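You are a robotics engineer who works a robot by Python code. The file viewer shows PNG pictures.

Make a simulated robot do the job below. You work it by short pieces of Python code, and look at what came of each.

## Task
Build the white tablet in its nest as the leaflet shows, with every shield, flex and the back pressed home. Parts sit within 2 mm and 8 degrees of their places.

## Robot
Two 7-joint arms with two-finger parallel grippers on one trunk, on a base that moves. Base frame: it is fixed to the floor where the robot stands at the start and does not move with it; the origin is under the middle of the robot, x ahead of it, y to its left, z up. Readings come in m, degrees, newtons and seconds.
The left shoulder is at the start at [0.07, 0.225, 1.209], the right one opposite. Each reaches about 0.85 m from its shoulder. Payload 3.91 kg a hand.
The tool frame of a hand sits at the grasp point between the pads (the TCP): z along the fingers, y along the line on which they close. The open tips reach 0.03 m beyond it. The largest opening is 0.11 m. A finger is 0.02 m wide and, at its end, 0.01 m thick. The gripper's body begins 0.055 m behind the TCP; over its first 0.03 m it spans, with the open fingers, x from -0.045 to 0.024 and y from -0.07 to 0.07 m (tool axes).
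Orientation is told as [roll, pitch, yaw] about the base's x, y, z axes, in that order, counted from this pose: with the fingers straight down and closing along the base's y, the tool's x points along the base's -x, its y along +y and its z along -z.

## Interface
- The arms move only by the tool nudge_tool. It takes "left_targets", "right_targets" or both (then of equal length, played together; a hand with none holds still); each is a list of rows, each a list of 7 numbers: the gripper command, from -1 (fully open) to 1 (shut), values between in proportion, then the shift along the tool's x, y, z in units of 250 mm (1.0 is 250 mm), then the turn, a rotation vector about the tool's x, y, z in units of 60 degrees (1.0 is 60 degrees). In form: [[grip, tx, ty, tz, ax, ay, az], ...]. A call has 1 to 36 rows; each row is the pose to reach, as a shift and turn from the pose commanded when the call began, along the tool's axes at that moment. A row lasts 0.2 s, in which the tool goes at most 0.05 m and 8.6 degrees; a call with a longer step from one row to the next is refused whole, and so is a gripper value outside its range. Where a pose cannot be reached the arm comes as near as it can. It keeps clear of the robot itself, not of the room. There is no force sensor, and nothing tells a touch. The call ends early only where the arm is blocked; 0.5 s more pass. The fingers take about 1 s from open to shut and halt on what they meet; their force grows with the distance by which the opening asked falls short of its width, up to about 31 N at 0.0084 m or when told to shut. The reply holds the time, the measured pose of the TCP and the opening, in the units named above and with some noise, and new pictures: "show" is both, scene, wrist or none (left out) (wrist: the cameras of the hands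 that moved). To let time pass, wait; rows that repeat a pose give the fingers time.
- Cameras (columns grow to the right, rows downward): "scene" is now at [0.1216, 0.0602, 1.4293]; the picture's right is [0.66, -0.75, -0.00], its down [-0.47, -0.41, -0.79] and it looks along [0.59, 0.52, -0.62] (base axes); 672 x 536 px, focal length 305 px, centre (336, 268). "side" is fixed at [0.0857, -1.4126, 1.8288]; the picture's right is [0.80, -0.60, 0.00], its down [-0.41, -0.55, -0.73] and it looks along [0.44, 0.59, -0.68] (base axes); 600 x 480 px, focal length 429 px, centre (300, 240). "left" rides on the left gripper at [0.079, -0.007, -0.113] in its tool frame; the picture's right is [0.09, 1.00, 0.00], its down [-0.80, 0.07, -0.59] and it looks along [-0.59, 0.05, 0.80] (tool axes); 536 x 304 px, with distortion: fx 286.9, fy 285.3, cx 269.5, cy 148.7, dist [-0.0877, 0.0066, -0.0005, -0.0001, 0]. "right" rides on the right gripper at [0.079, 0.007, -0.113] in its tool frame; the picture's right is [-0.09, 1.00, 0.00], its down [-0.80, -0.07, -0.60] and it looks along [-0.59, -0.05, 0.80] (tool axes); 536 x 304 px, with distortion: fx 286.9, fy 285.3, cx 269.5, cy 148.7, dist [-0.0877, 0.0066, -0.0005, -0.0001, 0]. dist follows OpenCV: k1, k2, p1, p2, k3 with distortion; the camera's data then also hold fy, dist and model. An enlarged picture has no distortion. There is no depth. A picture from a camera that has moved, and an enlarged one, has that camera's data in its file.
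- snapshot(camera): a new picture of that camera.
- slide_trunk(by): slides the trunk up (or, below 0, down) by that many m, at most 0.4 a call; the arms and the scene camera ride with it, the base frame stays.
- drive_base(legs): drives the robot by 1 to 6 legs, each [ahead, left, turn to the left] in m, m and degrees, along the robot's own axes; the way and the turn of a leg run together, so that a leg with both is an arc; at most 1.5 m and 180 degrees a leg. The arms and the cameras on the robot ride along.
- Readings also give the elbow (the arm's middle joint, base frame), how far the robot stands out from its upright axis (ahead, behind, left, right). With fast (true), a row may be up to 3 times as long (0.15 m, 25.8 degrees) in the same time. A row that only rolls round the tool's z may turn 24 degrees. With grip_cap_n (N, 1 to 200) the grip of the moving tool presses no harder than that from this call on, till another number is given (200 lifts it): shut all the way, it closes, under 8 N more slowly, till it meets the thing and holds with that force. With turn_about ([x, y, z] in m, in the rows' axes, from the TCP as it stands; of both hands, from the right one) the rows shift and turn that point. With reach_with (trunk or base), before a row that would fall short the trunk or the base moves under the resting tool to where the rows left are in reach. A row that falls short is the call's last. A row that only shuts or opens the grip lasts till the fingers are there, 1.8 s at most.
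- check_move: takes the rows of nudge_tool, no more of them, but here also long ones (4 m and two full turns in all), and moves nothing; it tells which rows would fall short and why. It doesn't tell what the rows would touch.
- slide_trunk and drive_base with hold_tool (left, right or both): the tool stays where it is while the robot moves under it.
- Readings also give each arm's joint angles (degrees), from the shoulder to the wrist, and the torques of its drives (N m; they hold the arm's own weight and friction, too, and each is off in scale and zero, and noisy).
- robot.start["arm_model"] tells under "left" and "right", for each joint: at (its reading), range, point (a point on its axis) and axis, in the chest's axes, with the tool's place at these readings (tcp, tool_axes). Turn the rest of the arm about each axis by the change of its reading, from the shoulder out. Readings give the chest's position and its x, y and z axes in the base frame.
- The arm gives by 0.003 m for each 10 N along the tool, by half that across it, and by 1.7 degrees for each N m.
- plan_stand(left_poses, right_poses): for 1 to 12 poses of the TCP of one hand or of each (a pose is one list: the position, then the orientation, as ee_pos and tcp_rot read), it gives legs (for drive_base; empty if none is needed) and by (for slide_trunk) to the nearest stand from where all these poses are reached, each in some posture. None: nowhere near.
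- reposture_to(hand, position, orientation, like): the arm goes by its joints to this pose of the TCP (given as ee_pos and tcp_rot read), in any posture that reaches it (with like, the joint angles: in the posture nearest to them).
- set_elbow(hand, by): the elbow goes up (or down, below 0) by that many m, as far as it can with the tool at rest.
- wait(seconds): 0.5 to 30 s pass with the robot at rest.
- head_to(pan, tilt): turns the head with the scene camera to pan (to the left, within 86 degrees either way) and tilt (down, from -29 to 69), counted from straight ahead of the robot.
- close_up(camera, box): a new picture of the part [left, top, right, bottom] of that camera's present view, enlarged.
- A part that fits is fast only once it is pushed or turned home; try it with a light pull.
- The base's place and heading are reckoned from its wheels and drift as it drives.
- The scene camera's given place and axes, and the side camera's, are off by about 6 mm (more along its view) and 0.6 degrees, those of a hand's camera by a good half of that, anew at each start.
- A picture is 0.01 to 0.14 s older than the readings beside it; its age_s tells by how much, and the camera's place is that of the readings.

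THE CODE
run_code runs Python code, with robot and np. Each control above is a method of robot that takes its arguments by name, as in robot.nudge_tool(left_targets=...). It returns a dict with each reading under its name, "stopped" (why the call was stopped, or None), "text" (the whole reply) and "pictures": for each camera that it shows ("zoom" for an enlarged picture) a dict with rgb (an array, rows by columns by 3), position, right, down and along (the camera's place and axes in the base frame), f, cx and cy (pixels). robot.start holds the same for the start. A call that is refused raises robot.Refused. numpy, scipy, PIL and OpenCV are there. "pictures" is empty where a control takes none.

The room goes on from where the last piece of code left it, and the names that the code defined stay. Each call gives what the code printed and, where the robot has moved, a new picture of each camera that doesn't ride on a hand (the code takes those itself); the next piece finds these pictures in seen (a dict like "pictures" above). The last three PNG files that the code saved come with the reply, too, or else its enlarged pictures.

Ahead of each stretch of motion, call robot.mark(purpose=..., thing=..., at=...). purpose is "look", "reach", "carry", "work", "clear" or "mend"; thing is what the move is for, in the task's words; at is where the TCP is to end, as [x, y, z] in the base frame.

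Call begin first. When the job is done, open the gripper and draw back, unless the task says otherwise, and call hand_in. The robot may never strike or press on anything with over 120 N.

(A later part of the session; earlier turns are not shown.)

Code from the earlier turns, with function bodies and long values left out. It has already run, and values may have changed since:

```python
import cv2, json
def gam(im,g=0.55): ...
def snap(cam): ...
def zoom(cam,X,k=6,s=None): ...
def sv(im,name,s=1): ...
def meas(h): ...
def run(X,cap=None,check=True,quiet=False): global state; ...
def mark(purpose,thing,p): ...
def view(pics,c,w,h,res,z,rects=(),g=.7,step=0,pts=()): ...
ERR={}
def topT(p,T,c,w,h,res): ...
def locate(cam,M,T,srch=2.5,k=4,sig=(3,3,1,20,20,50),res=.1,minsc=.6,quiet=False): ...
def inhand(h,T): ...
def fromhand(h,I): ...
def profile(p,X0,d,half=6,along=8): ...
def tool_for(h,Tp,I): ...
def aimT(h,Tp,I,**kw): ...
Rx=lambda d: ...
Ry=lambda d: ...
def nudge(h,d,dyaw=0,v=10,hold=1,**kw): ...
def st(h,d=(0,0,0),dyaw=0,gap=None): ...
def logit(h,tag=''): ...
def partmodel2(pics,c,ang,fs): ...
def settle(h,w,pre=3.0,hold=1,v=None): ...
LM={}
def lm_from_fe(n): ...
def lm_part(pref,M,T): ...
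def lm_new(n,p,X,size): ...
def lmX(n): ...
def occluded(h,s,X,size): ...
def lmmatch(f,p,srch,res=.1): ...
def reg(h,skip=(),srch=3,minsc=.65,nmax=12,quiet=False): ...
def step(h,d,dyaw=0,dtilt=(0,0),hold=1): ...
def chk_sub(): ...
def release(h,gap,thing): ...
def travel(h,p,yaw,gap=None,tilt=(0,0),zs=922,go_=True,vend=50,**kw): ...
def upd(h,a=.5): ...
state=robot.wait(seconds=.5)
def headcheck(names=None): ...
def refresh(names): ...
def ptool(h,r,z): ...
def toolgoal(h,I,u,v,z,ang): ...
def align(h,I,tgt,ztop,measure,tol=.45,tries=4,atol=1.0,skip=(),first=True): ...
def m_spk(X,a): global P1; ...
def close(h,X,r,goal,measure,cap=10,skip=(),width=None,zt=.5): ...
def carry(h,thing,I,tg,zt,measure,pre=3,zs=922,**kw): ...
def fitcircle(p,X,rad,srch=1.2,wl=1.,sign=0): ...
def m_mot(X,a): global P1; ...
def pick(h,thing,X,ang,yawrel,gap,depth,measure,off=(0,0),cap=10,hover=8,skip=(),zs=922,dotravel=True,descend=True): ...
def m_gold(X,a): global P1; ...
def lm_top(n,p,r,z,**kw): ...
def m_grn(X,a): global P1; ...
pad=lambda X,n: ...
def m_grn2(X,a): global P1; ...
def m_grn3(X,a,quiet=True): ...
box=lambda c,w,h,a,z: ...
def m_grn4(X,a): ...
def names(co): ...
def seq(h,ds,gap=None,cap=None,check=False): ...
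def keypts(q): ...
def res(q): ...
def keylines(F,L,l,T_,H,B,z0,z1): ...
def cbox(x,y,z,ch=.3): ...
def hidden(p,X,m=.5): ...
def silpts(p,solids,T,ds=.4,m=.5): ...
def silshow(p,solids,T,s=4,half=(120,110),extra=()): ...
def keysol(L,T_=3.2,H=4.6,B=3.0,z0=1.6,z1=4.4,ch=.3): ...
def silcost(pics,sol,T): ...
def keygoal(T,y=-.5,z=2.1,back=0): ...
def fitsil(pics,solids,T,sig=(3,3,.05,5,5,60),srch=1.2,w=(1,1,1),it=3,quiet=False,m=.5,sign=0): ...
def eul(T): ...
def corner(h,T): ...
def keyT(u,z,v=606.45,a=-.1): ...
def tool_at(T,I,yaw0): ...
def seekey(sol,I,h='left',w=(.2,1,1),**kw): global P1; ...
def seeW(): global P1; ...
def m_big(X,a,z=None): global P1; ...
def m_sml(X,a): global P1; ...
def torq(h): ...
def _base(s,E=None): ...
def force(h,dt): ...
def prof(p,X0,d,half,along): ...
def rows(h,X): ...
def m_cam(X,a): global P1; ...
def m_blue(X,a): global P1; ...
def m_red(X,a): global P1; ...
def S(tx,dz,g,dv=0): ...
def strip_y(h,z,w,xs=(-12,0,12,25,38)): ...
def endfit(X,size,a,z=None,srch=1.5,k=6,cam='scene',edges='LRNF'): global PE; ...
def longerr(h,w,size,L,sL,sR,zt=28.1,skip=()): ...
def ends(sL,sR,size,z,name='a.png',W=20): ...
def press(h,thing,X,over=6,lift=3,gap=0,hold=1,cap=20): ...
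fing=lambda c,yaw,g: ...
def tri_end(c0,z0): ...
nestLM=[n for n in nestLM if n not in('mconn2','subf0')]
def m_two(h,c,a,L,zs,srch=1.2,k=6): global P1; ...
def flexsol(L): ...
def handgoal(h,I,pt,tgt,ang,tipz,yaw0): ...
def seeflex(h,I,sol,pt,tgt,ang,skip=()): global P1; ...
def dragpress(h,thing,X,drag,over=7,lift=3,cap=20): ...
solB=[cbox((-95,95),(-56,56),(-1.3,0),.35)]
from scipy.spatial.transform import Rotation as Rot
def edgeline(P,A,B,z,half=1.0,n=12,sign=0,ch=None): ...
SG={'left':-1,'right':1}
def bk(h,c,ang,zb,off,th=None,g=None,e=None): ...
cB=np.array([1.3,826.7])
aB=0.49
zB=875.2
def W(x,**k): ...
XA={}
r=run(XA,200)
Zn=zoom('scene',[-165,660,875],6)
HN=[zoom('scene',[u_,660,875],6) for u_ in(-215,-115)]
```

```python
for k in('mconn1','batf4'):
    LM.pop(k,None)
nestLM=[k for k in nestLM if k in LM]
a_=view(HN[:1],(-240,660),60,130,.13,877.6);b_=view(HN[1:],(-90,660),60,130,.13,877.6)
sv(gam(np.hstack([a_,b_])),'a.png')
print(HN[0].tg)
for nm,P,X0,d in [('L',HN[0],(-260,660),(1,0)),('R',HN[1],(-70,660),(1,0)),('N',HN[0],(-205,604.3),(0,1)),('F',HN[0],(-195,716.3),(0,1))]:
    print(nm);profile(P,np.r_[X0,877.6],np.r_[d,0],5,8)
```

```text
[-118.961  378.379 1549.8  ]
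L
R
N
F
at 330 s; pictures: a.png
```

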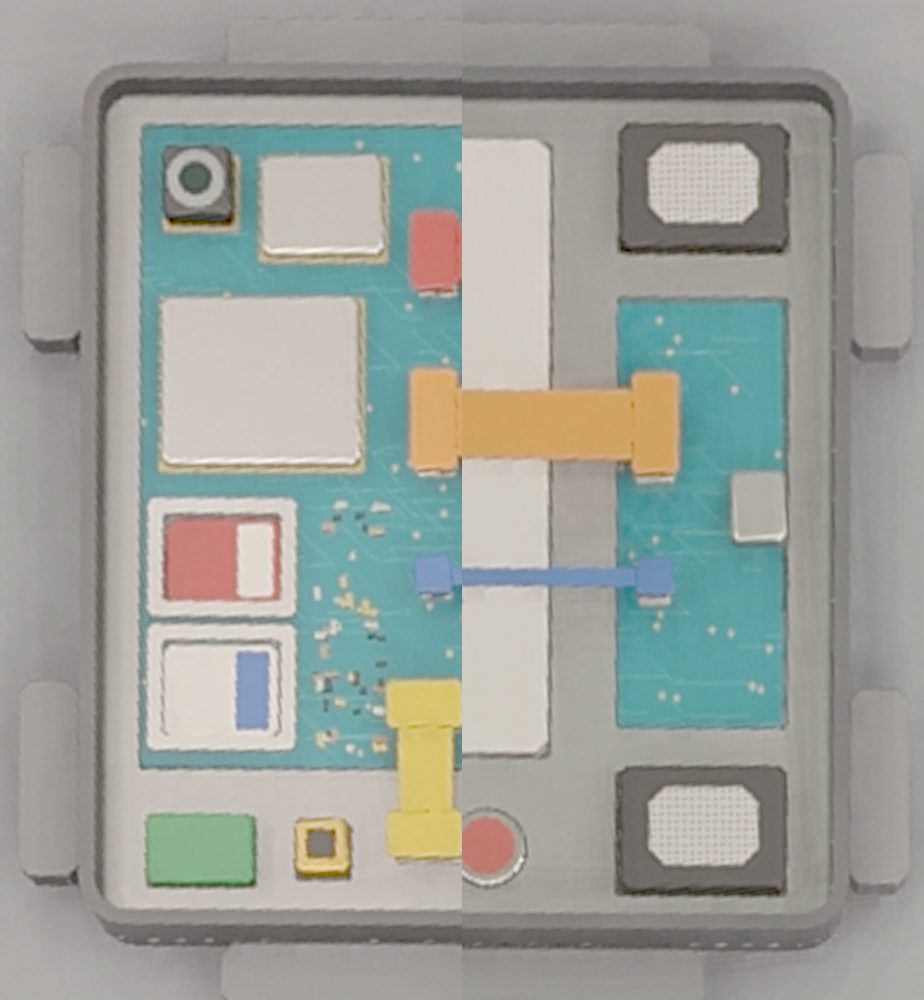

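```python
def frame_edges(HN,z=877.6):
    L=edgeline(HN[0],(-259.6,642),(-259.4,678),z,1.5,sign=1);R=edgeline(HN[1],(-69.6,642),(-69.4,678),z,1.5,sign=-1)
    F1=edgeline(HN[0],(-203,716.5),(-170,716.4),z,1.5,sign=1);F2=edgeline(HN[1],(-160,716.4),(-128,716.3),z,1.5,sign=1)
    N1=edgeline(HN[0],(-250,606.8),(-200,606.6),z,1.5,sign=1);N2=edgeline(HN[1],(-128,606.4),(-80,606.2),z,1.5,sign=1)
    for n,e in zip('L R F1 F2 N1in N2in'.split(),(L,R,F1,F2,N1,N2)): print(n,e)
    return L,R,F1,F2,N1,N2
FE=frame_edges(HN)
TB0=(Rot.from_euler('z',aB,degrees=True).as_matrix(),np.r_[cB,876.5])
def backpics(h,T,k=2.6):
    s=SG[h];return [zoom(h,T[0]@np.array(q)+T[1],k) for q in([s*75,40,0],[s*75,-45,0],[-s*55,35,0],[-s*55,-45,0])]
PB={};TBh={}
for h in SG:
    PB[h]=backpics(h,TB0)
    T_=fitsil(PB[h],solB,TB0,sig=(5,5,5,3,3,3),srch=4,m=7,it=3,quiet=True);T_=fitsil(PB[h],solB,T_,sig=(5,5,5,3,3,3),srch=1,m=7,it=3)
    TBh[h]=T_;print(h,T_[1].round(2),eul(T_).round(2),meas(h)[0].round(2))
sv(np.hstack([silshow(PB['left'][0],solB,TBh['left'],s=1.5,half=(268,152)),silshow(PB['left'][1],solB,TBh['left'],s=1.5,half=(268,152))]),'a.png')
```

```text
L (array([-259.67,  660.  ]), np.float64(89.87), np.float64(0.032))
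R (array([-69.59, 660.  ]), np.float64(89.64), np.float64(0.049))
F1 (array([-186.5 ,  716.47]), np.float64(1.74), np.float64(0.56))
F2 (array([-144.  ,  716.61]), np.float64(-0.19), np.float64(0.037))
N1in (array([-225.  ,  606.86]), np.float64(-0.24), np.float64(0.014))
N2in (array([-104.  ,  606.41]), np.float64(-0.23), np.float64(0.015))
sil [  0.35 825.03 878.78] zyx [ 0.46 -0.02 -0.06] n 1260 med 0.058
left [  0.35 825.03 878.78] [ 0.46 -0.02 -0.06] [-88.13 822.39 919.74]
sil [  1.87 824.56 876.86] zyx [ 0.55 -0.15 -0.05] n 1282 med 0.058
right [  1.87 824.56 876.86] [ 0.55 -0.15 -0.05] [ 88.56 824.95 920.91]
at 330 s; pictures: a.png
```

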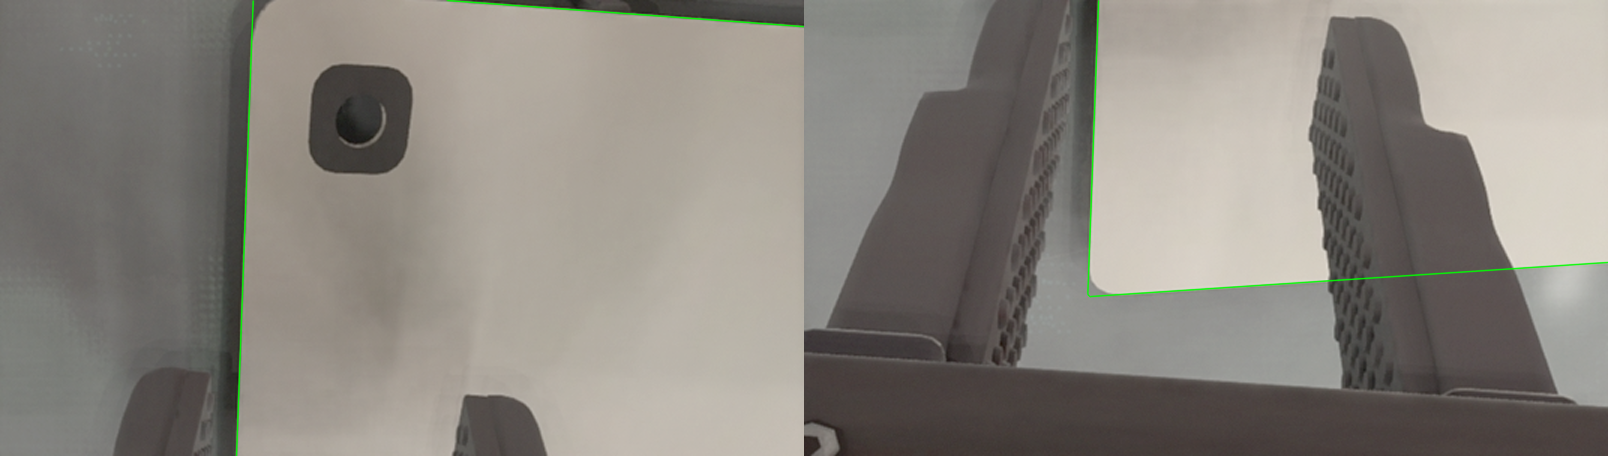

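```python
def tipbox(h,gap):
    p,R=meas(h);out=[]
    for s in(-1,1):
        out.append(np.array([p+R@np.array([x,s*(gap/2+y),29.9]) for x,y in[(-10,0),(10,0),(10,10),(-10,10)]]))
    return out
def cross(h,o,TT):
    """fingertips of o in the picture of h"""
    tb=tipbox(o,state[o+'_finger_gap']*1000)
    tb=[((q-TT[o][1])@TT[o][0])@TT[h][0].T+TT[h][1] for q in tb]
    P=zoom(h,np.vstack(tb).mean(0),4);im=cv2.resize(gam(P.rgb),None,fx=2,fy=2,interpolation=cv2.INTER_CUBIC).copy()
    for q in tb: cv2.polylines(im,[np.round((P.proj(q)+.5)*2*8-4).astype(np.int32)],True,(0,255,0),1,cv2.LINE_AA,3)
    return im
import cv2
sv(cross('right','left',TBh),'a.png');sv(cross('left','right',TBh),'b.png')
print(ERR)
for h in SG:
    p,R=meas(h);print(h,'TCP in plate frame',((p-TBh[h][1])@TBh[h][0]).round(2),[((q.mean(0)-TBh[h][1])@TBh[h][0]).round(1) for q in tipbox(h,35.2)])
```

```text
3 ]), ('right', np.float64(195.45), np.float64(733.32), np.float64(1037.3)): array([ 0.77 ,  0.682,  0.568, -0.634,  0.138, -1.536]), ('left', np.float64(-204.17), np.float64(921.77), np.float64(1019.1)): array([-0.059,  0.784, -0.291,  0.042,  0.03 ,  0.058]), ('right', np.float64(197.37), np.float64(730.81), np.float64(1012.1)): array([ 0.069,  0.582, -0.694,  0.246, -0.056, -0.02 ]), ('left', np.float64(-204.18), np.float64(925.98), np.float64(1010.4)): array([ 0.339,  0.223, -0.056,  0.012, -0.014,  0.014]), ('left', np.float64(-204.08), np.float64(925.31), np.float64(1011.6)): array([ 0.223,  0.404, -0.149,  0.021,  0.   ,  0.032]), ('right', np.float64(196.91), np.float64(729.7), np.float64(1010.2)): array([ 0.164,  2.176,  0.431, -0.487,  0.112, -1.04 ]), ('left', np.float64(-156.96), np.float64(685.0), np.float64(1018.1)): array([ 0.196, -0.646, -0.012, -0.212, -0.245, -0.784]), ('left',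 np.float64(-155.55), np.float64(683.18), np.float64(1018.4)): array([-1.466,  0.823, -0.879, -0.067, -0.164, -0.9  ]), ('left', np.float64(-158.25), np.float64(684.26), np.float64(1016.0)): array([ 0.813, -0.263,  0.768, -0.303, -0.284, -0.626]), ('left', np.float64(-157.96), np.float64(683.54), np.float64(1017.3)): array([0., 0., 0., 0., 0., 0.]), ('left', np.float64(-157.86), np.float64(683.82), np.float64(1017.2)): array([ 0.36 , -0.581, -0.439,  0.687, -0.355,  1.316]), ('left', np.float64(-158.0), np.float64(685.02), np.float64(1017.8)): array([-0.523, -1.778, -1.039, -0.308,  0.159, -1.349]), ('right', np.float64(-221.21), np.float64(781.83), np.float64(1018.7)): array([-0.426, -0.072,  1.208,  0.454,  8.66 , -0.154]), ('left', np.float64(-457.32), np.float64(664.11), np.float64(1029.0)): array([-0.341, -0.333, -1.073,  0.116,  0.116, -0.282]), ('right', np.float64(-221.74), np.float64(781.48), np.float64(1016.2)): array([-0.444, -0.126,  0.686,  0.525,  7.857, -0.2  ]), ('left', np.float64(-458.85), np.float64(662.61), np.float64(1021.7)): array([ 0.158,  1.303, -0.89 ,  0.544,  0.44 , -1.218]), ('right', np.float64(-222.28), np.float64(781.44), np.float64(1016.2)): array([-0.484, -0.043,  0.973,  0.656,  8.671, -0.097]), ('left', np.float64(-458.11), np.float64(663.62), np.float64(1020.8)): array([-0.296,  0.885, -0.132,  0.36 ,  0.184, -1.563]), ('right', np.float64(-223.16), np.float64(777.42), np.float64(1017.4)): array([ 1.164,  0.793,  0.052,  0.627,  6.538, -0.499]), ('left', np.float64(-323.63), np.float64(696.69), np.float64(1024.6)): array([ 0.01 ,  0.725, -1.473,  0.277, -0.533, -0.509]), ('left', np.float64(-324.82), np.float64(695.61), np.float64(1021.7)): array([-0.583,  0.507, -0.419,  0.281, -0.488, -0.782]), ('left', np.float64(-324.51), np.float64(695.93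), np.float64(1022.1)): array([-0.432,  0.354, -0.626,  0.279, -0.386, -1.507]), ('left', np.float64(-323.32), np.float64(696.7), np.float64(1017.6)): array([-1.241,  0.068,  0.946, -0.038, -0.663, -0.889]), ('left', np.float64(-516.54), np.float64(723.48), np.float64(1024.9)): array([-0.678, -0.471, -0.135,  0.   ,  0.013, -0.306]), ('right', np.float64(-163.21), np.float64(629.54), np.float64(1017.7)): array([ 0.758,  0.775,  0.949,  0.603, -0.25 ,  0.949]), ('left', np.float64(-518.17), np.float64(722.64), np.float64(1017.3)): array([-0.745, -0.342,  0.84 , -0.241, -0.247, -0.323]), ('right', np.float64(-162.43), np.float64(630.97), np.float64(1015.7)): array([-0.274, -0.322,  1.218,  0.034, -0.137, -0.514]), ('left', np.float64(-518.62), np.float64(722.89), np.float64(1017.6)): array([-0.251,  0.515,  0.39 , -0.079, -0.045,  0.118]), ('right', np.float64(-162.4), np.float64(630.75), np.float64(1015.8)): array([-0.254,  0.3  ,  1.157, -0.247,  0.042, -2.439]), ('left', np.float64(-410.32), np.float64(730.89), np.float64(1012.1)): array([-0.435,  0.286, -0.732,  0.195,  0.072, -0.097]), ('left', np.float64(-409.76), np.float64(694.88), np.float64(1014.0)): array([ 0.199,  0.232, -0.155,  0.057,  0.092,  0.17 ]), ('left', np.float64(-411.54), np.float64(695.56), np.float64(1011.6)): array([-0.117, -0.843, -0.209,  0.007, -0.136, -0.405]), ('left', np.float64(-410.58), np.float64(694.93), np.float64(1010.7)): array([-0.845,  0.514,  0.294, -0.041,  0.391,  0.547]), ('left', np.float64(-321.08), np.float64(647.0), np.float64(1019.5)): array([-0.564,  0.385, -0.122, -0.496, -0.417,  0.342]), ('left', np.float64(-320.04), np.float64(647.62), np.float64(1018.5)): array([-0.846, -0.17 , -0.724, -0.61 , -0.421,  0.419]), ('left', np.float64(-320.33), np.float64(647.39), np.float64(1018.3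)): array([-0.55 , -0.131, -1.121,  0.094, -0.061, -0.436]), ('right', np.float64(178.56), np.float64(679.72), np.float64(1025.6)): array([ 0.05 ,  0.737, -0.42 ,  0.117,  0.003,  0.019]), ('left', np.float64(-233.44), np.float64(642.76), np.float64(1019.9)): array([-0.515,  0.062, -0.005,  0.251,  0.087, -1.516]), ('left', np.float64(-234.18), np.float64(644.05), np.float64(1019.1)): array([-0.943, -0.139, -0.664,  0.53 ,  0.408, -1.431]), ('left', np.float64(-233.77), np.float64(644.03), np.float64(1018.9)): array([-0.927, -0.058, -0.593, -0.05 ,  0.108, -0.051]), ('left', np.float64(-297.13), np.float64(645.68), np.float64(1019.0)): array([-1.073, -0.316, -0.243, -0.576, -0.144, -1.027]), ('left', np.float64(-173.0), np.float64(644.78), np.float64(1026.1)): array([-0.466, -0.014, -0.237,  0.245,  0.281, -0.719]), ('left', np.float64(-173.2), np.float64(643.17), np.float64(1019.4)): array([-1.096,  0.637, -0.39 ,  0.338,  0.176, -0.021]), ('left', np.float64(-260.26), np.float64(744.85), np.float64(1023.2)): array([-2.35 ,  1.292,  0.642,  0.336, -1.405,  1.021]), ('left', np.float64(-261.94), np.float64(744.86), np.float64(1015.5)): array([-1.176,  0.701,  0.038, -0.703, -0.624,  0.026]), ('left', np.float64(-261.79), np.float64(745.66), np.float64(1016.3)): array([-0.176,  0.41 ,  0.   , -0.399, -0.871, -0.14 ]), ('left', np.float64(-233.17), np.float64(664.74), np.float64(1019.9)): array([ 0.141,  0.938,  0.817,  0.122,  0.038, -0.349]), ('left', np.float64(-232.56), np.float64(663.39), np.float64(1019.0)): array([-0.517,  0.84 ,  0.113,  0.388,  0.318, -1.822]), ('right', np.float64(180.16), np.float64(680.78), np.float64(1026.5)): array([-0.345, -0.452,  0.414, -0.099,  0.027, -0.054]), ('right', np.float64(73.0), np.float64(719.91), np.float64(1015.9)): array([-0.313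,  0.571,  0.192,  0.014, -0.148, -0.466]), ('right', np.float64(73.18), np.float64(721.11), np.float64(1010.1)): array([-1.869,  0.093,  1.453, -0.11 ,  0.28 , -0.148]), ('right', np.float64(71.67), np.float64(720.02), np.float64(1011.3)): array([ 1.017,  1.504,  0.447, -0.006,  0.301,  0.036]), ('left', np.float64(-220.58), np.float64(704.71), np.float64(1021.3)): array([ 0.126, -0.22 ,  0.267, -0.1  , -0.594, -3.924]), ('left', np.float64(-220.67), np.float64(704.11), np.float64(1019.6)): array([ 0.214,  1.375, -0.943, -0.662,  0.466,  1.498]), ('left', np.float64(-221.02), np.float64(704.01), np.float64(1019.9)): array([ 0.193,  1.4  , -1.021, -0.733,  0.303,  1.111]), ('left', np.float64(-222.18), np.float64(703.33), np.float64(1019.7)): array([ 1.192,  1.266, -1.19 , -0.608,  0.103,  0.681]), ('right', np.float64(71.5), np.float64(721.45), np.float64(1011.2)): array([-0.451,  0.207,  0.479, -0.049, -0.067, -0.365]), ('right', np.float64(-125.91), np.float64(685.48), np.float64(1019.3)): array([ 0.987,  0.467,  0.695, -0.116,  0.058, -0.639]), ('right', np.float64(-125.15), np.float64(685.87), np.float64(1019.3)): array([ 0.311, -0.636,  0.141, -0.386, -0.013, -2.154]), ('right', np.float64(-125.19), np.float64(686.4), np.float64(1019.6)): array([ 0.234, -0.65 ,  0.058, -0.328, -0.004, -2.166]), ('right', np.float64(-125.46), np.float64(684.91), np.float64(1039.6)): array([ 0.28 ,  0.459, -0.07 ,  0.432, -0.153, -0.579])}
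left TCP in plate frame [-88.49  -1.98  40.98] [array([-104.5,   -2. ,    7.1]), array([-60.3,  -2. ,  16.3])]
right TCP in plate frame [86.81 -0.48 43.81] [array([58.5, -0.7, 19.3]), array([102.7,  -0.6,   9.9])]
at 330 s; pictures: a.png, b.png
```

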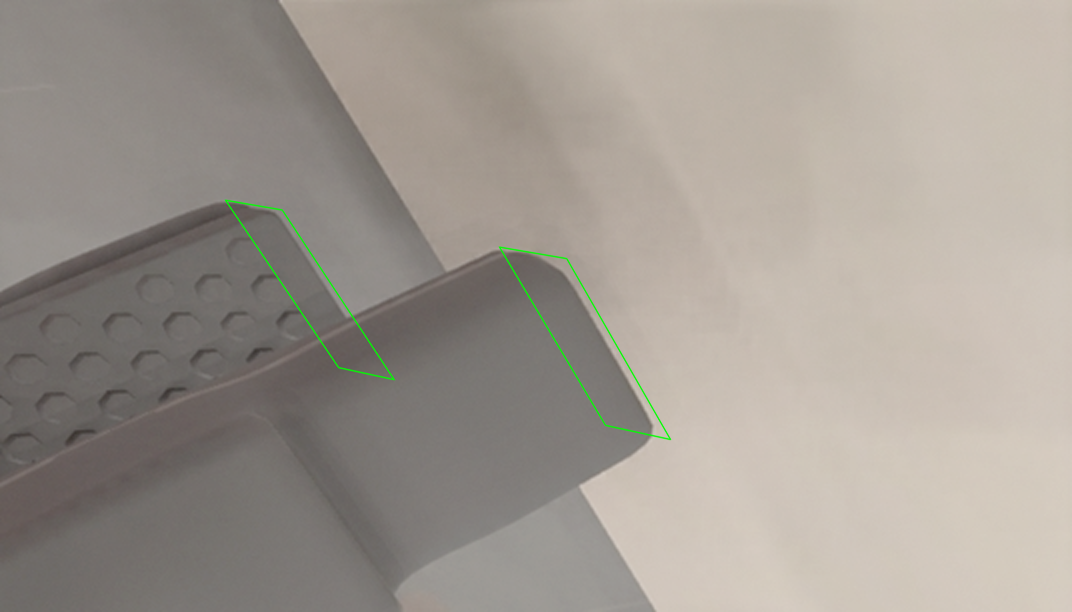

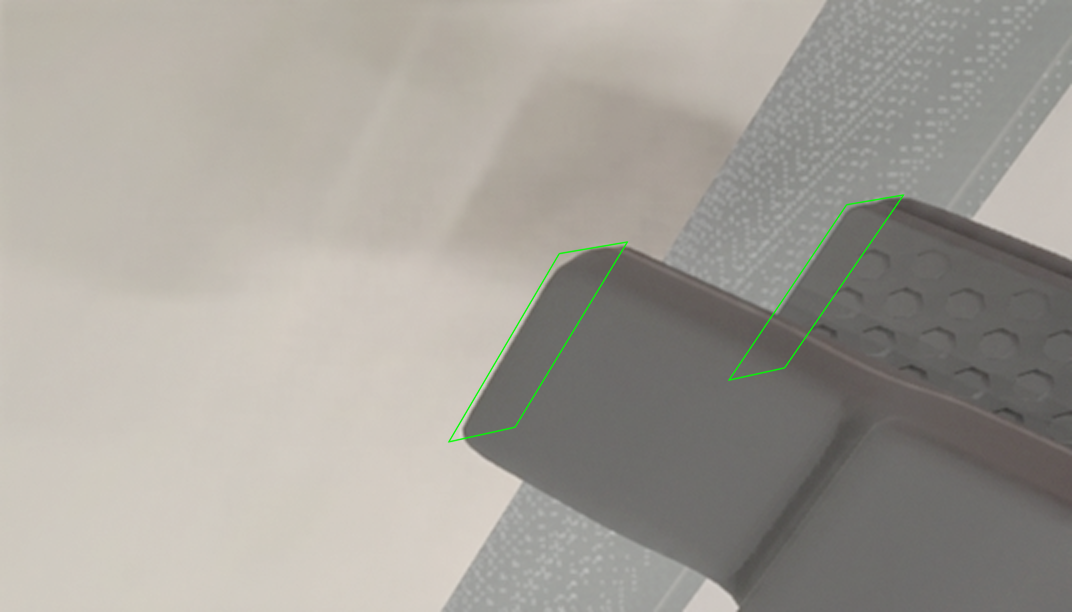

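```python
def rel(h,T,srch=3):
    """fit the back in the pictures of hand h from the guess T; gives its pose and the TCP in its frame"""
    Ps=backpics(h,T)
    for s_ in(srch,1,.6): T=fitsil(Ps,solB,T,sig=(5,5,5,3,3,3),srch=s_,m=7,it=2,quiet=True)
    p,R=meas(h);q=(p-T[1])@T[0];s=SG[h];g=state[h+'_finger_gap']*1000
    E=(p+R@np.array([0,s*g/2,29.9])-T[1])@T[0];I=(p+R@np.array([0,-s*g/2,29.9])-T[1])@T[0]
    print(h,'back',T[1].round(2),eul(T).round(2),'TCP',q.round(2),'outer tip',E.round(2),'inner z',I[2].round(2),'gap',round(g,1));PB[h]=Ps
    return T,q
def both(D,cap=None,check=False,quiet=True):
    return run({h:np.array([st(h,d[:3],d[3] if len(d)>3 else 0) for d in D[h]]) for h in D},cap,check=check,quiet=quiet)
mark('reach','back',bk('right',cB,aB,zB,0)[:3])
dl=np.array([1.5,2.0,-12.2]);dr=np.array([.2,.5,-14.7])
r=both({'left':[dl*[1,1,.45],dl*[1,1,.85],dl,dl],'right':[dr*[1,1,.45],dr*[1,1,.85],dr,dr]},quiet=False)
Q={}
for h in SG: TBh[h],Q[h]=rel(h,TBh[h])
sv(cross('right','left',TBh),'a.png');sv(cross('left','right',TBh),'b.png')
```

```text
left t=330.9 tcp [-85.69 825.1  907.65] ypr [-179.46  -11.76    0.02] meas-cmd [-0.47 -2.85  0.4 ] [0.05 0.24 0.02] gap 35.2 q [  81   -4 -124   46  -48   21  -29] chestz 1.362 
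right t=330.9 tcp [ 88.34 825.42 906.75] ypr [180.68  11.89  -0.29] meas-cmd [-1.19 -2.53  2.  ] [ 0.19 -0.11 -0.29] gap 35.3 q [  84   28 -121   62  -49   19  -50] chestz 1.362 
left back [  0.72 825.59 877.63] [0.55 0.01 0.04] TCP [-86.42   0.36  30.  ] outer tip [-97.55   0.35  -2.86] inner z 4.32 gap 35.2
right back [  2.07 824.72 877.18] [ 0.52 -0.17 -0.01] TCP [86.35 -0.09 29.32] outer tip [97.37 -0.22 -3.61] inner z 3.76 gap 35.3
at 331 s; pictures: scene, side, a.png, b.png
```

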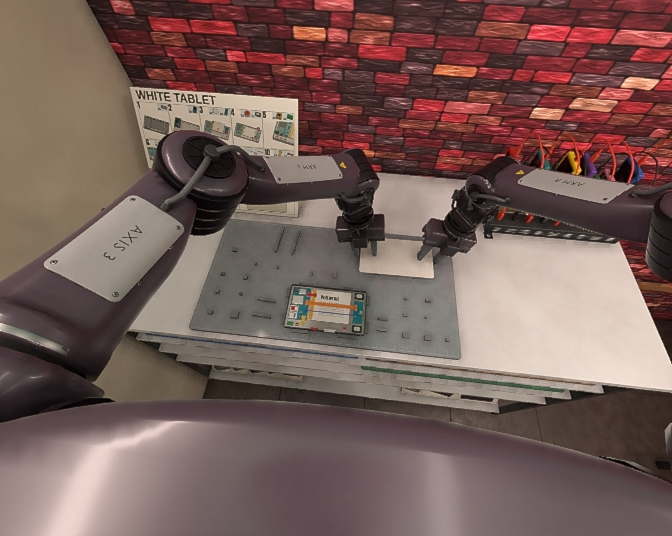

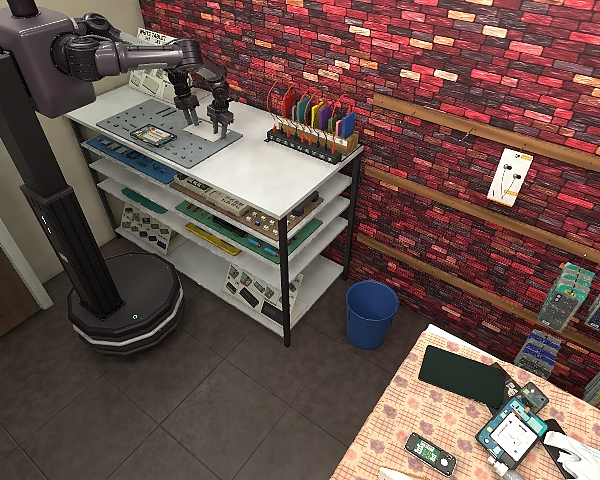

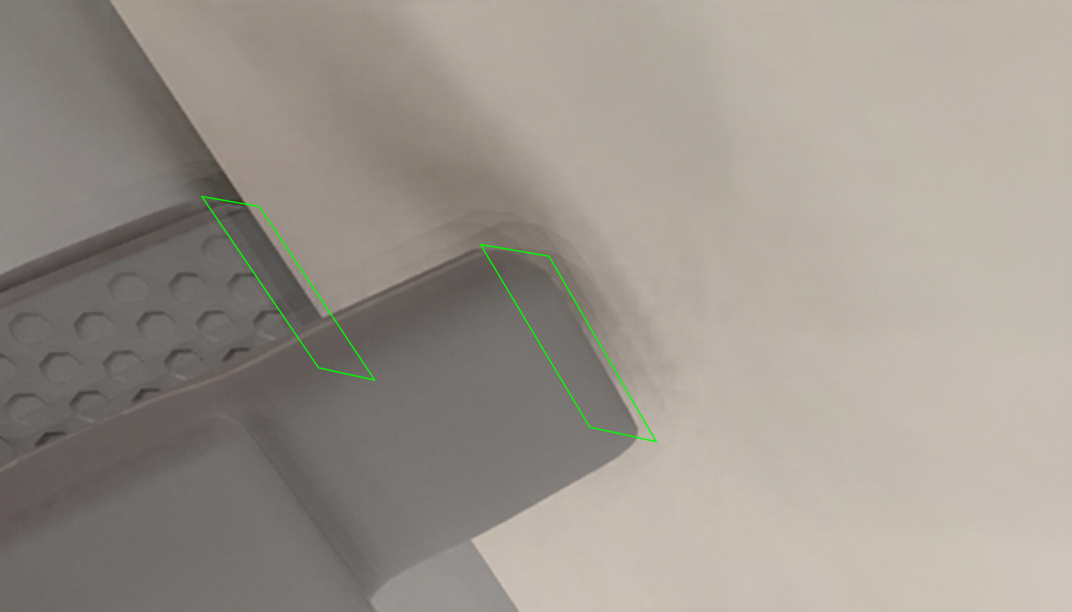

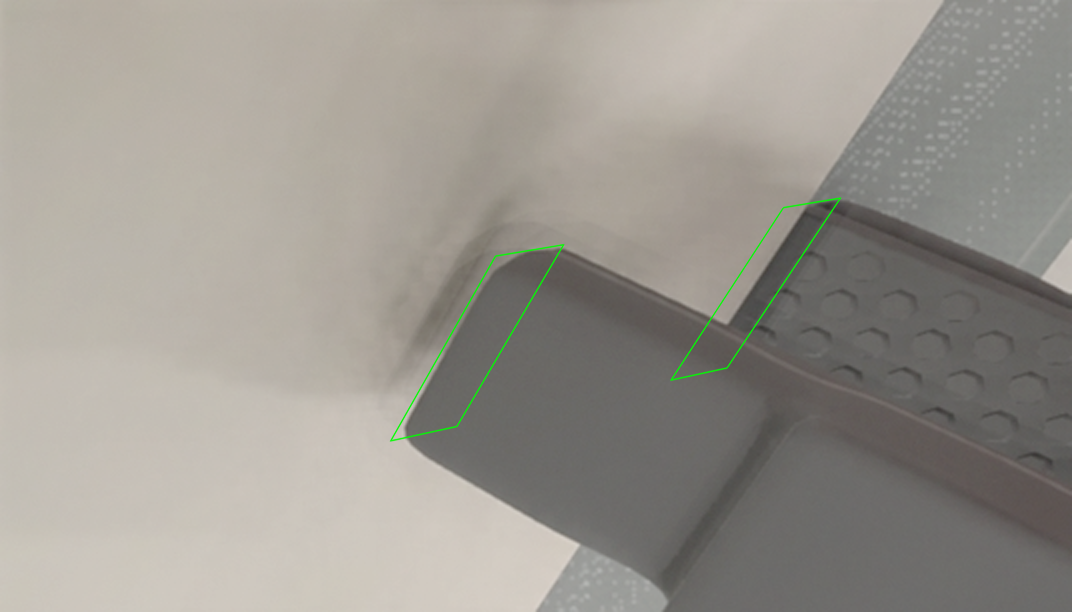

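```python
t0={h:torq(h) for h in SG}
mark('reach','back',bk('right',cB,aB,zB,0)[:3])
r=both({'left':[[2,-.2,-.9],[4,-.2,-.9],[5.9,-.2,-.9],[5.9,-.2,-.9]],'right':[[-2,0,0],[-4,0,0],[-5.9,0,0],[-5.9,0,0]]},quiet=False)
for h in SG: TBh[h],Q[h]=rel(h,TBh[h]);print(force(h,torq(h)-t0[h])[0].round(1))
sv(cross('right','left',TBh),'a.png');sv(cross('left','right',TBh),'b.png')
```

```text
left t=331.8 tcp [-81.29 825.68 905.32] ypr [-179.46  -11.55    0.04] meas-cmd [-1.96 -2.07 -1.03] [0.05 0.45 0.04] gap 35.5 q [  81   -5 -124   44  -48   22  -29] chestz 1.362 
right t=331.8 tcp [ 85.   826.13 905.45] ypr [180.45  11.7   -0.5 ] meas-cmd [ 1.38 -1.83  0.7 ] [-0.04 -0.3  -0.5 ] gap 35.8 q [  83   27 -121   62  -49   19  -49] chestz 1.362 
left back [  1.44 825.88 876.71] [0.46 0.03 0.07] TCP [-82.74   0.47  28.53] outer tip [-94.15   0.44  -4.32] inner z 2.79 gap 35.5
[ 0.   2.6 -0. ]
right back [  2.3  824.9  877.26] [ 0.42 -0.15 -0.22] TCP [82.7   0.57 27.96] outer tip [94.1   0.42 -4.97] inner z 2.35 gap 35.8
[-0.3 -2.7 -0.1]
at 335 s; pictures: scene, side, a.png, b.png
```

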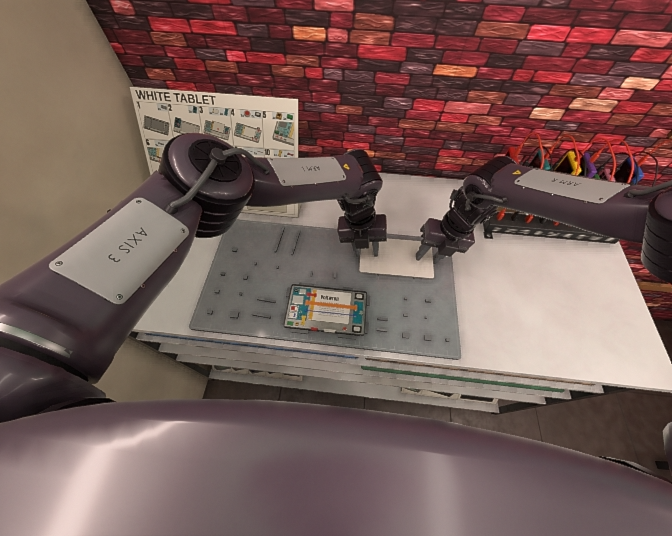

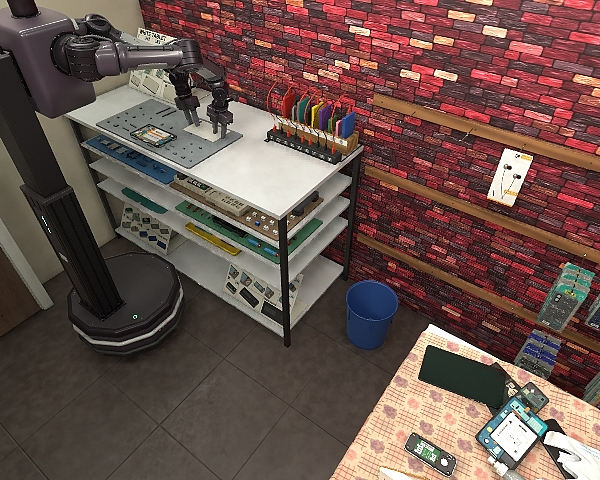

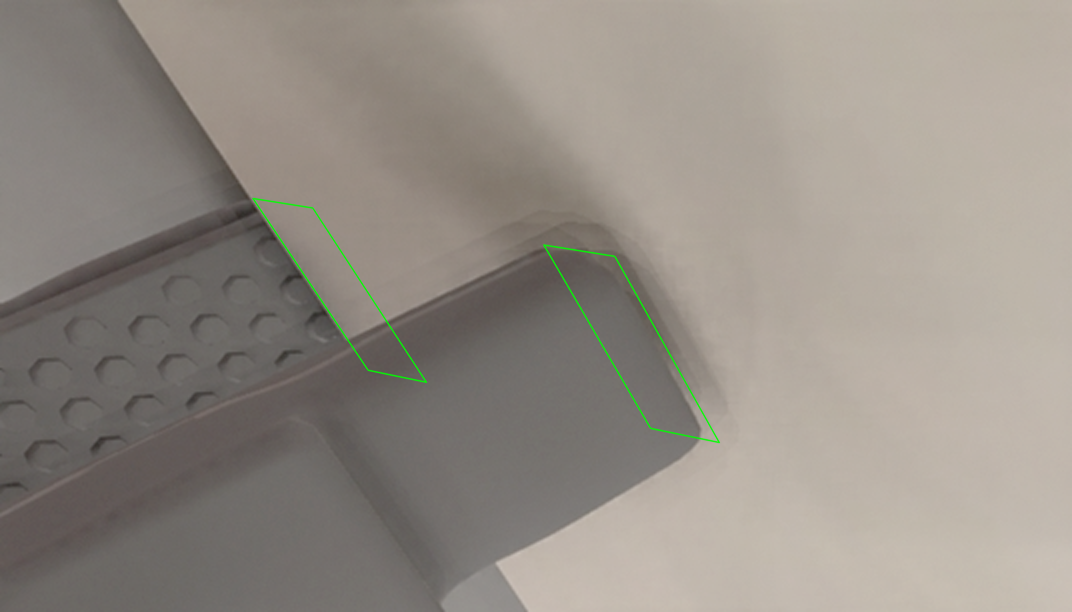

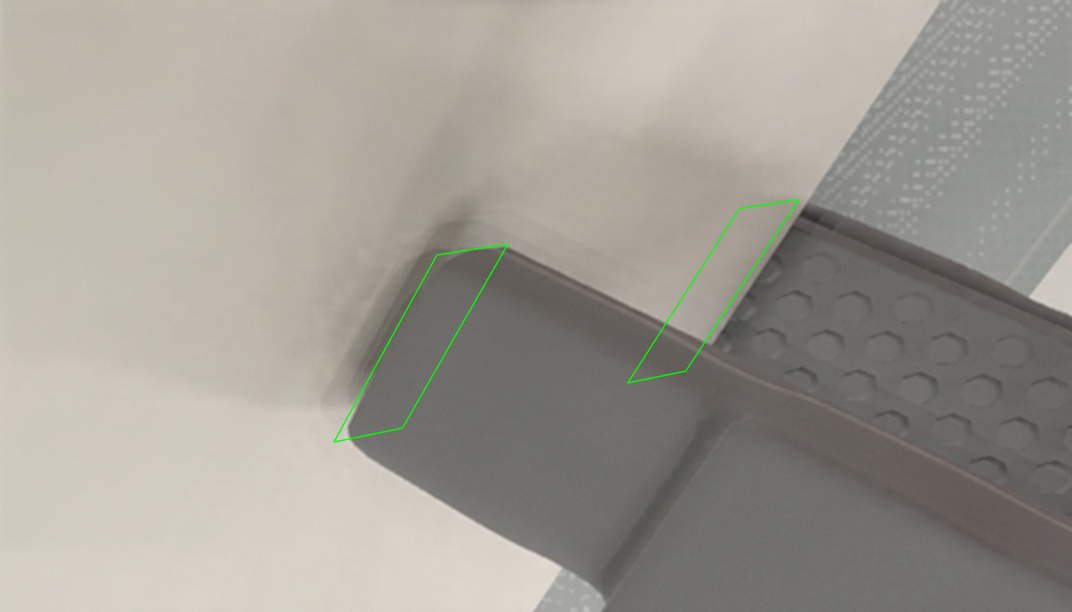

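```python
mark('carry','back',bk('right',(-164.6,660.5),-.23,881,0)[:3])
r=both({'left':[[1,0,0],[2,0,0],[2,0,0],[2,0,2],[2,0,5],[2,0,8],[2,0,8]],'right':[[-1,0,0],[-2,0,0],[-2,0,0],[-2,0,2],[-2,0,5],[-2,0,8],[-2,0,8]]},quiet=False)
for h in SG: print(force(h,torq(h)-t0[h])[0].round(1))
for h in SG:
    T_=(TBh[h][0],TBh[h][1]+[0,0,8]);TBh[h],Q[h]=rel(h,T_,4)
sv(snap('left').rgb,'a.png',1.5);sv(zoom('scene',[1,827,880],5).rgb,'b.png',1.3)
```

```text
left t=337.1 tcp [-82.55 825.82 915.65] ypr [-179.39  -11.21    0.03] meas-cmd [-5.23 -1.93  1.3 ] [0.12 0.79 0.03] gap 36.2 q [  82   -5 -124   45  -49   21  -29] chestz 1.362 
right t=337.1 tcp [ 83.41 825.78 911.18] ypr [180.54  11.38  -0.28] meas-cmd [ 1.78 -2.17 -1.57] [ 0.05 -0.62 -0.28] gap 36.3 q [  84   28 -121   63  -50   18  -49] chestz 1.362 
[-0.5  6.7  0.3]
[ 1.  -6.3 -2.6]
left back [ -0.48 825.01 886.5 ] [-0.14  0.44 -0.03] TCP [-82.3    0.59  28.52] outer tip [-93.99   0.47  -4.42] inner z 2.89 gap 36.2
right back [  1.35 825.41 883.99] [ 0.02  0.3  -0.07] TCP [81.91  0.31 27.62] outer tip [93.97  0.29 -5.21] inner z 1.77 gap 36.3
at 337 s; pictures: scene, side, a.png, b.png
```

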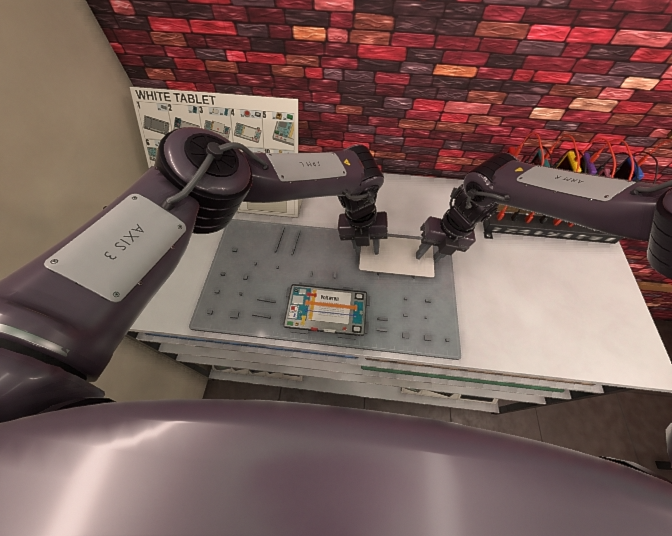

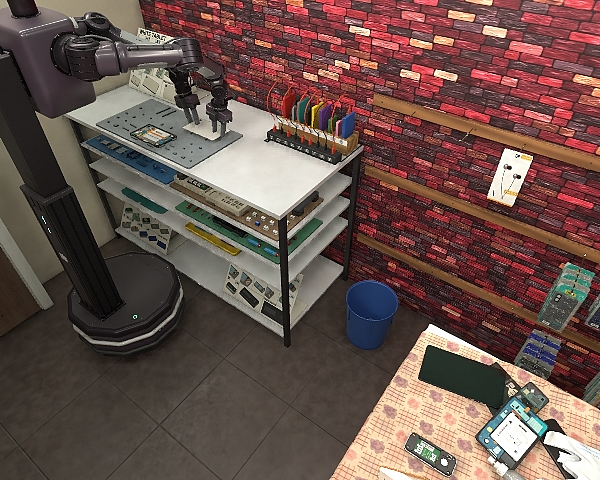

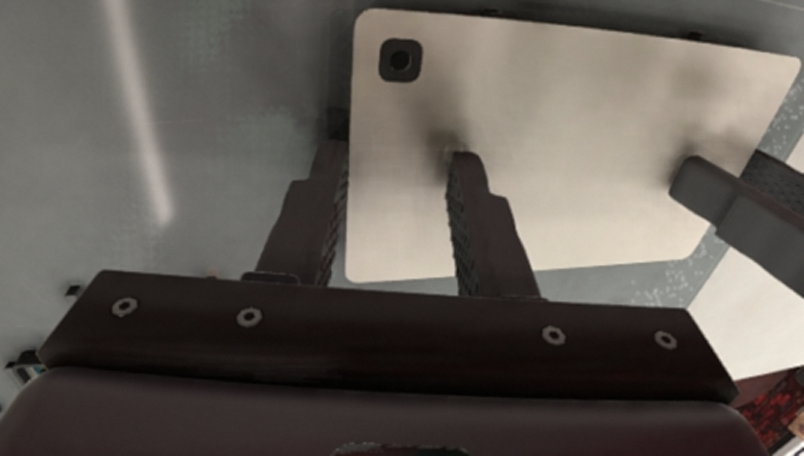

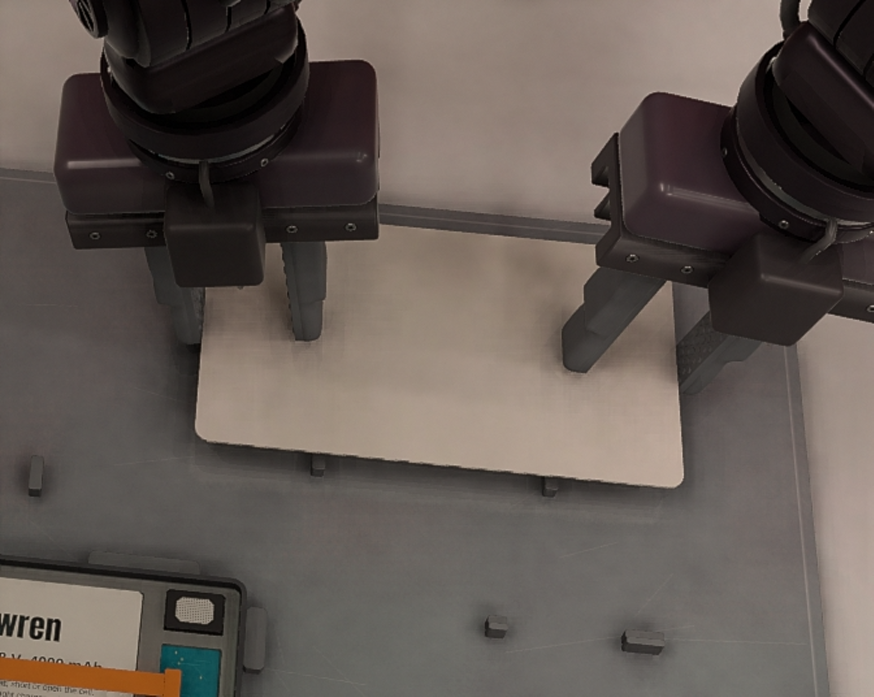

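```python
cF=np.array([-164.63,660.55]);aF=-0.23
D=cF-np.array([0.4,826.2]);n=15;Dd={h:[] for h in SG}
for k in range(1,n+2):
    t=min(k/n,1);f=t*t*(3-2*t);z=5*f+14*np.sin(np.pi*min(1,t))**.7*(1 if t<1 else 0)
    for h in SG: Dd[h].append([D[0]*f-SG[h]*min(1,3*t)*.8,D[1]*f+SG[h]*(-.2)*f,z-SG[h]*(-.6)*f,-.6*f])
print(np.array(Dd['right']).round(1))
mark('carry','back',bk('right',cF,aF,881,0)[:3])
r=both(Dd,check=True,quiet=False);print(r['stopped'])
for h in SG:
    T_=(Rot.from_euler('z',aF,degrees=True).as_matrix(),meas(h)[0]-Q[h]);TBh[h],Q[h]=rel(h,T_,3)
sv(snap('left').rgb,'a.png',2);sv(snap('right').rgb,'b.png',2);sv(zoom('scene',[-165,660,880],5).rgb,'c.png',1.5)
```

```text
[[  -2.3   -2.1    4.7   -0. ]
 [  -8.3   -8.1    7.7   -0. ]
 [ -17.6  -17.2   10.2   -0.1]
 [ -29.6  -29.1   12.4   -0.1]
 [ -43.6  -43.    14.1   -0.2]
 [ -58.9  -58.4   15.5   -0.2]
 [ -75.1  -74.6   16.5   -0.3]
 [ -91.6  -91.2   17.    -0.3]
 [-107.7 -107.5   17.1   -0.4]
 [-123.  -122.9   16.8   -0.4]
 [-136.9 -136.8   16.    -0.5]
 [-148.7 -148.6   14.7   -0.5]
 [-157.8 -157.8   12.8   -0.6]
 [-163.7 -163.7   10.2   -0.6]
 [-165.8 -165.9    5.6   -0.6]
 [-165.8 -165.9    5.6   -0.6]]
left t=340.7 tcp [-246.96  659.31  919.3 ] ypr [-180.09  -11.37   -0.37] meas-cmd [-5.4  -2.99  0.55] [ 0.02  0.63 -0.37] gap 36.2 q [  88   40 -124  105  -46   -5  -29] chestz 1.360 
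right t=340.7 tcp [-82.52 660.64 918.31] ypr [180.19  11.24  -0.14] meas-cmd [ 1.69 -1.46 -0.04] [ 0.3  -0.76 -0.14] gap 36.3 q [  81   24 -115   98  -52   -8  -19] chestz 1.360 
None
left back [-164.9   658.63  891.38] [-0.   -0.23  0.41] TCP [-81.95   0.87  28.24] outer tip [-93.93   0.44  -4.59] inner z 2.41 gap 36.2
right back [-164.45  660.1   889.71] [ 0.02 -0.55  0.36] TCP [82.21  0.68 27.8 ] outer tip [93.87  0.42 -5.18] inner z 2.24 gap 36.3
at 341 s; pictures: scene, side, a.png, b.png, c.png
```

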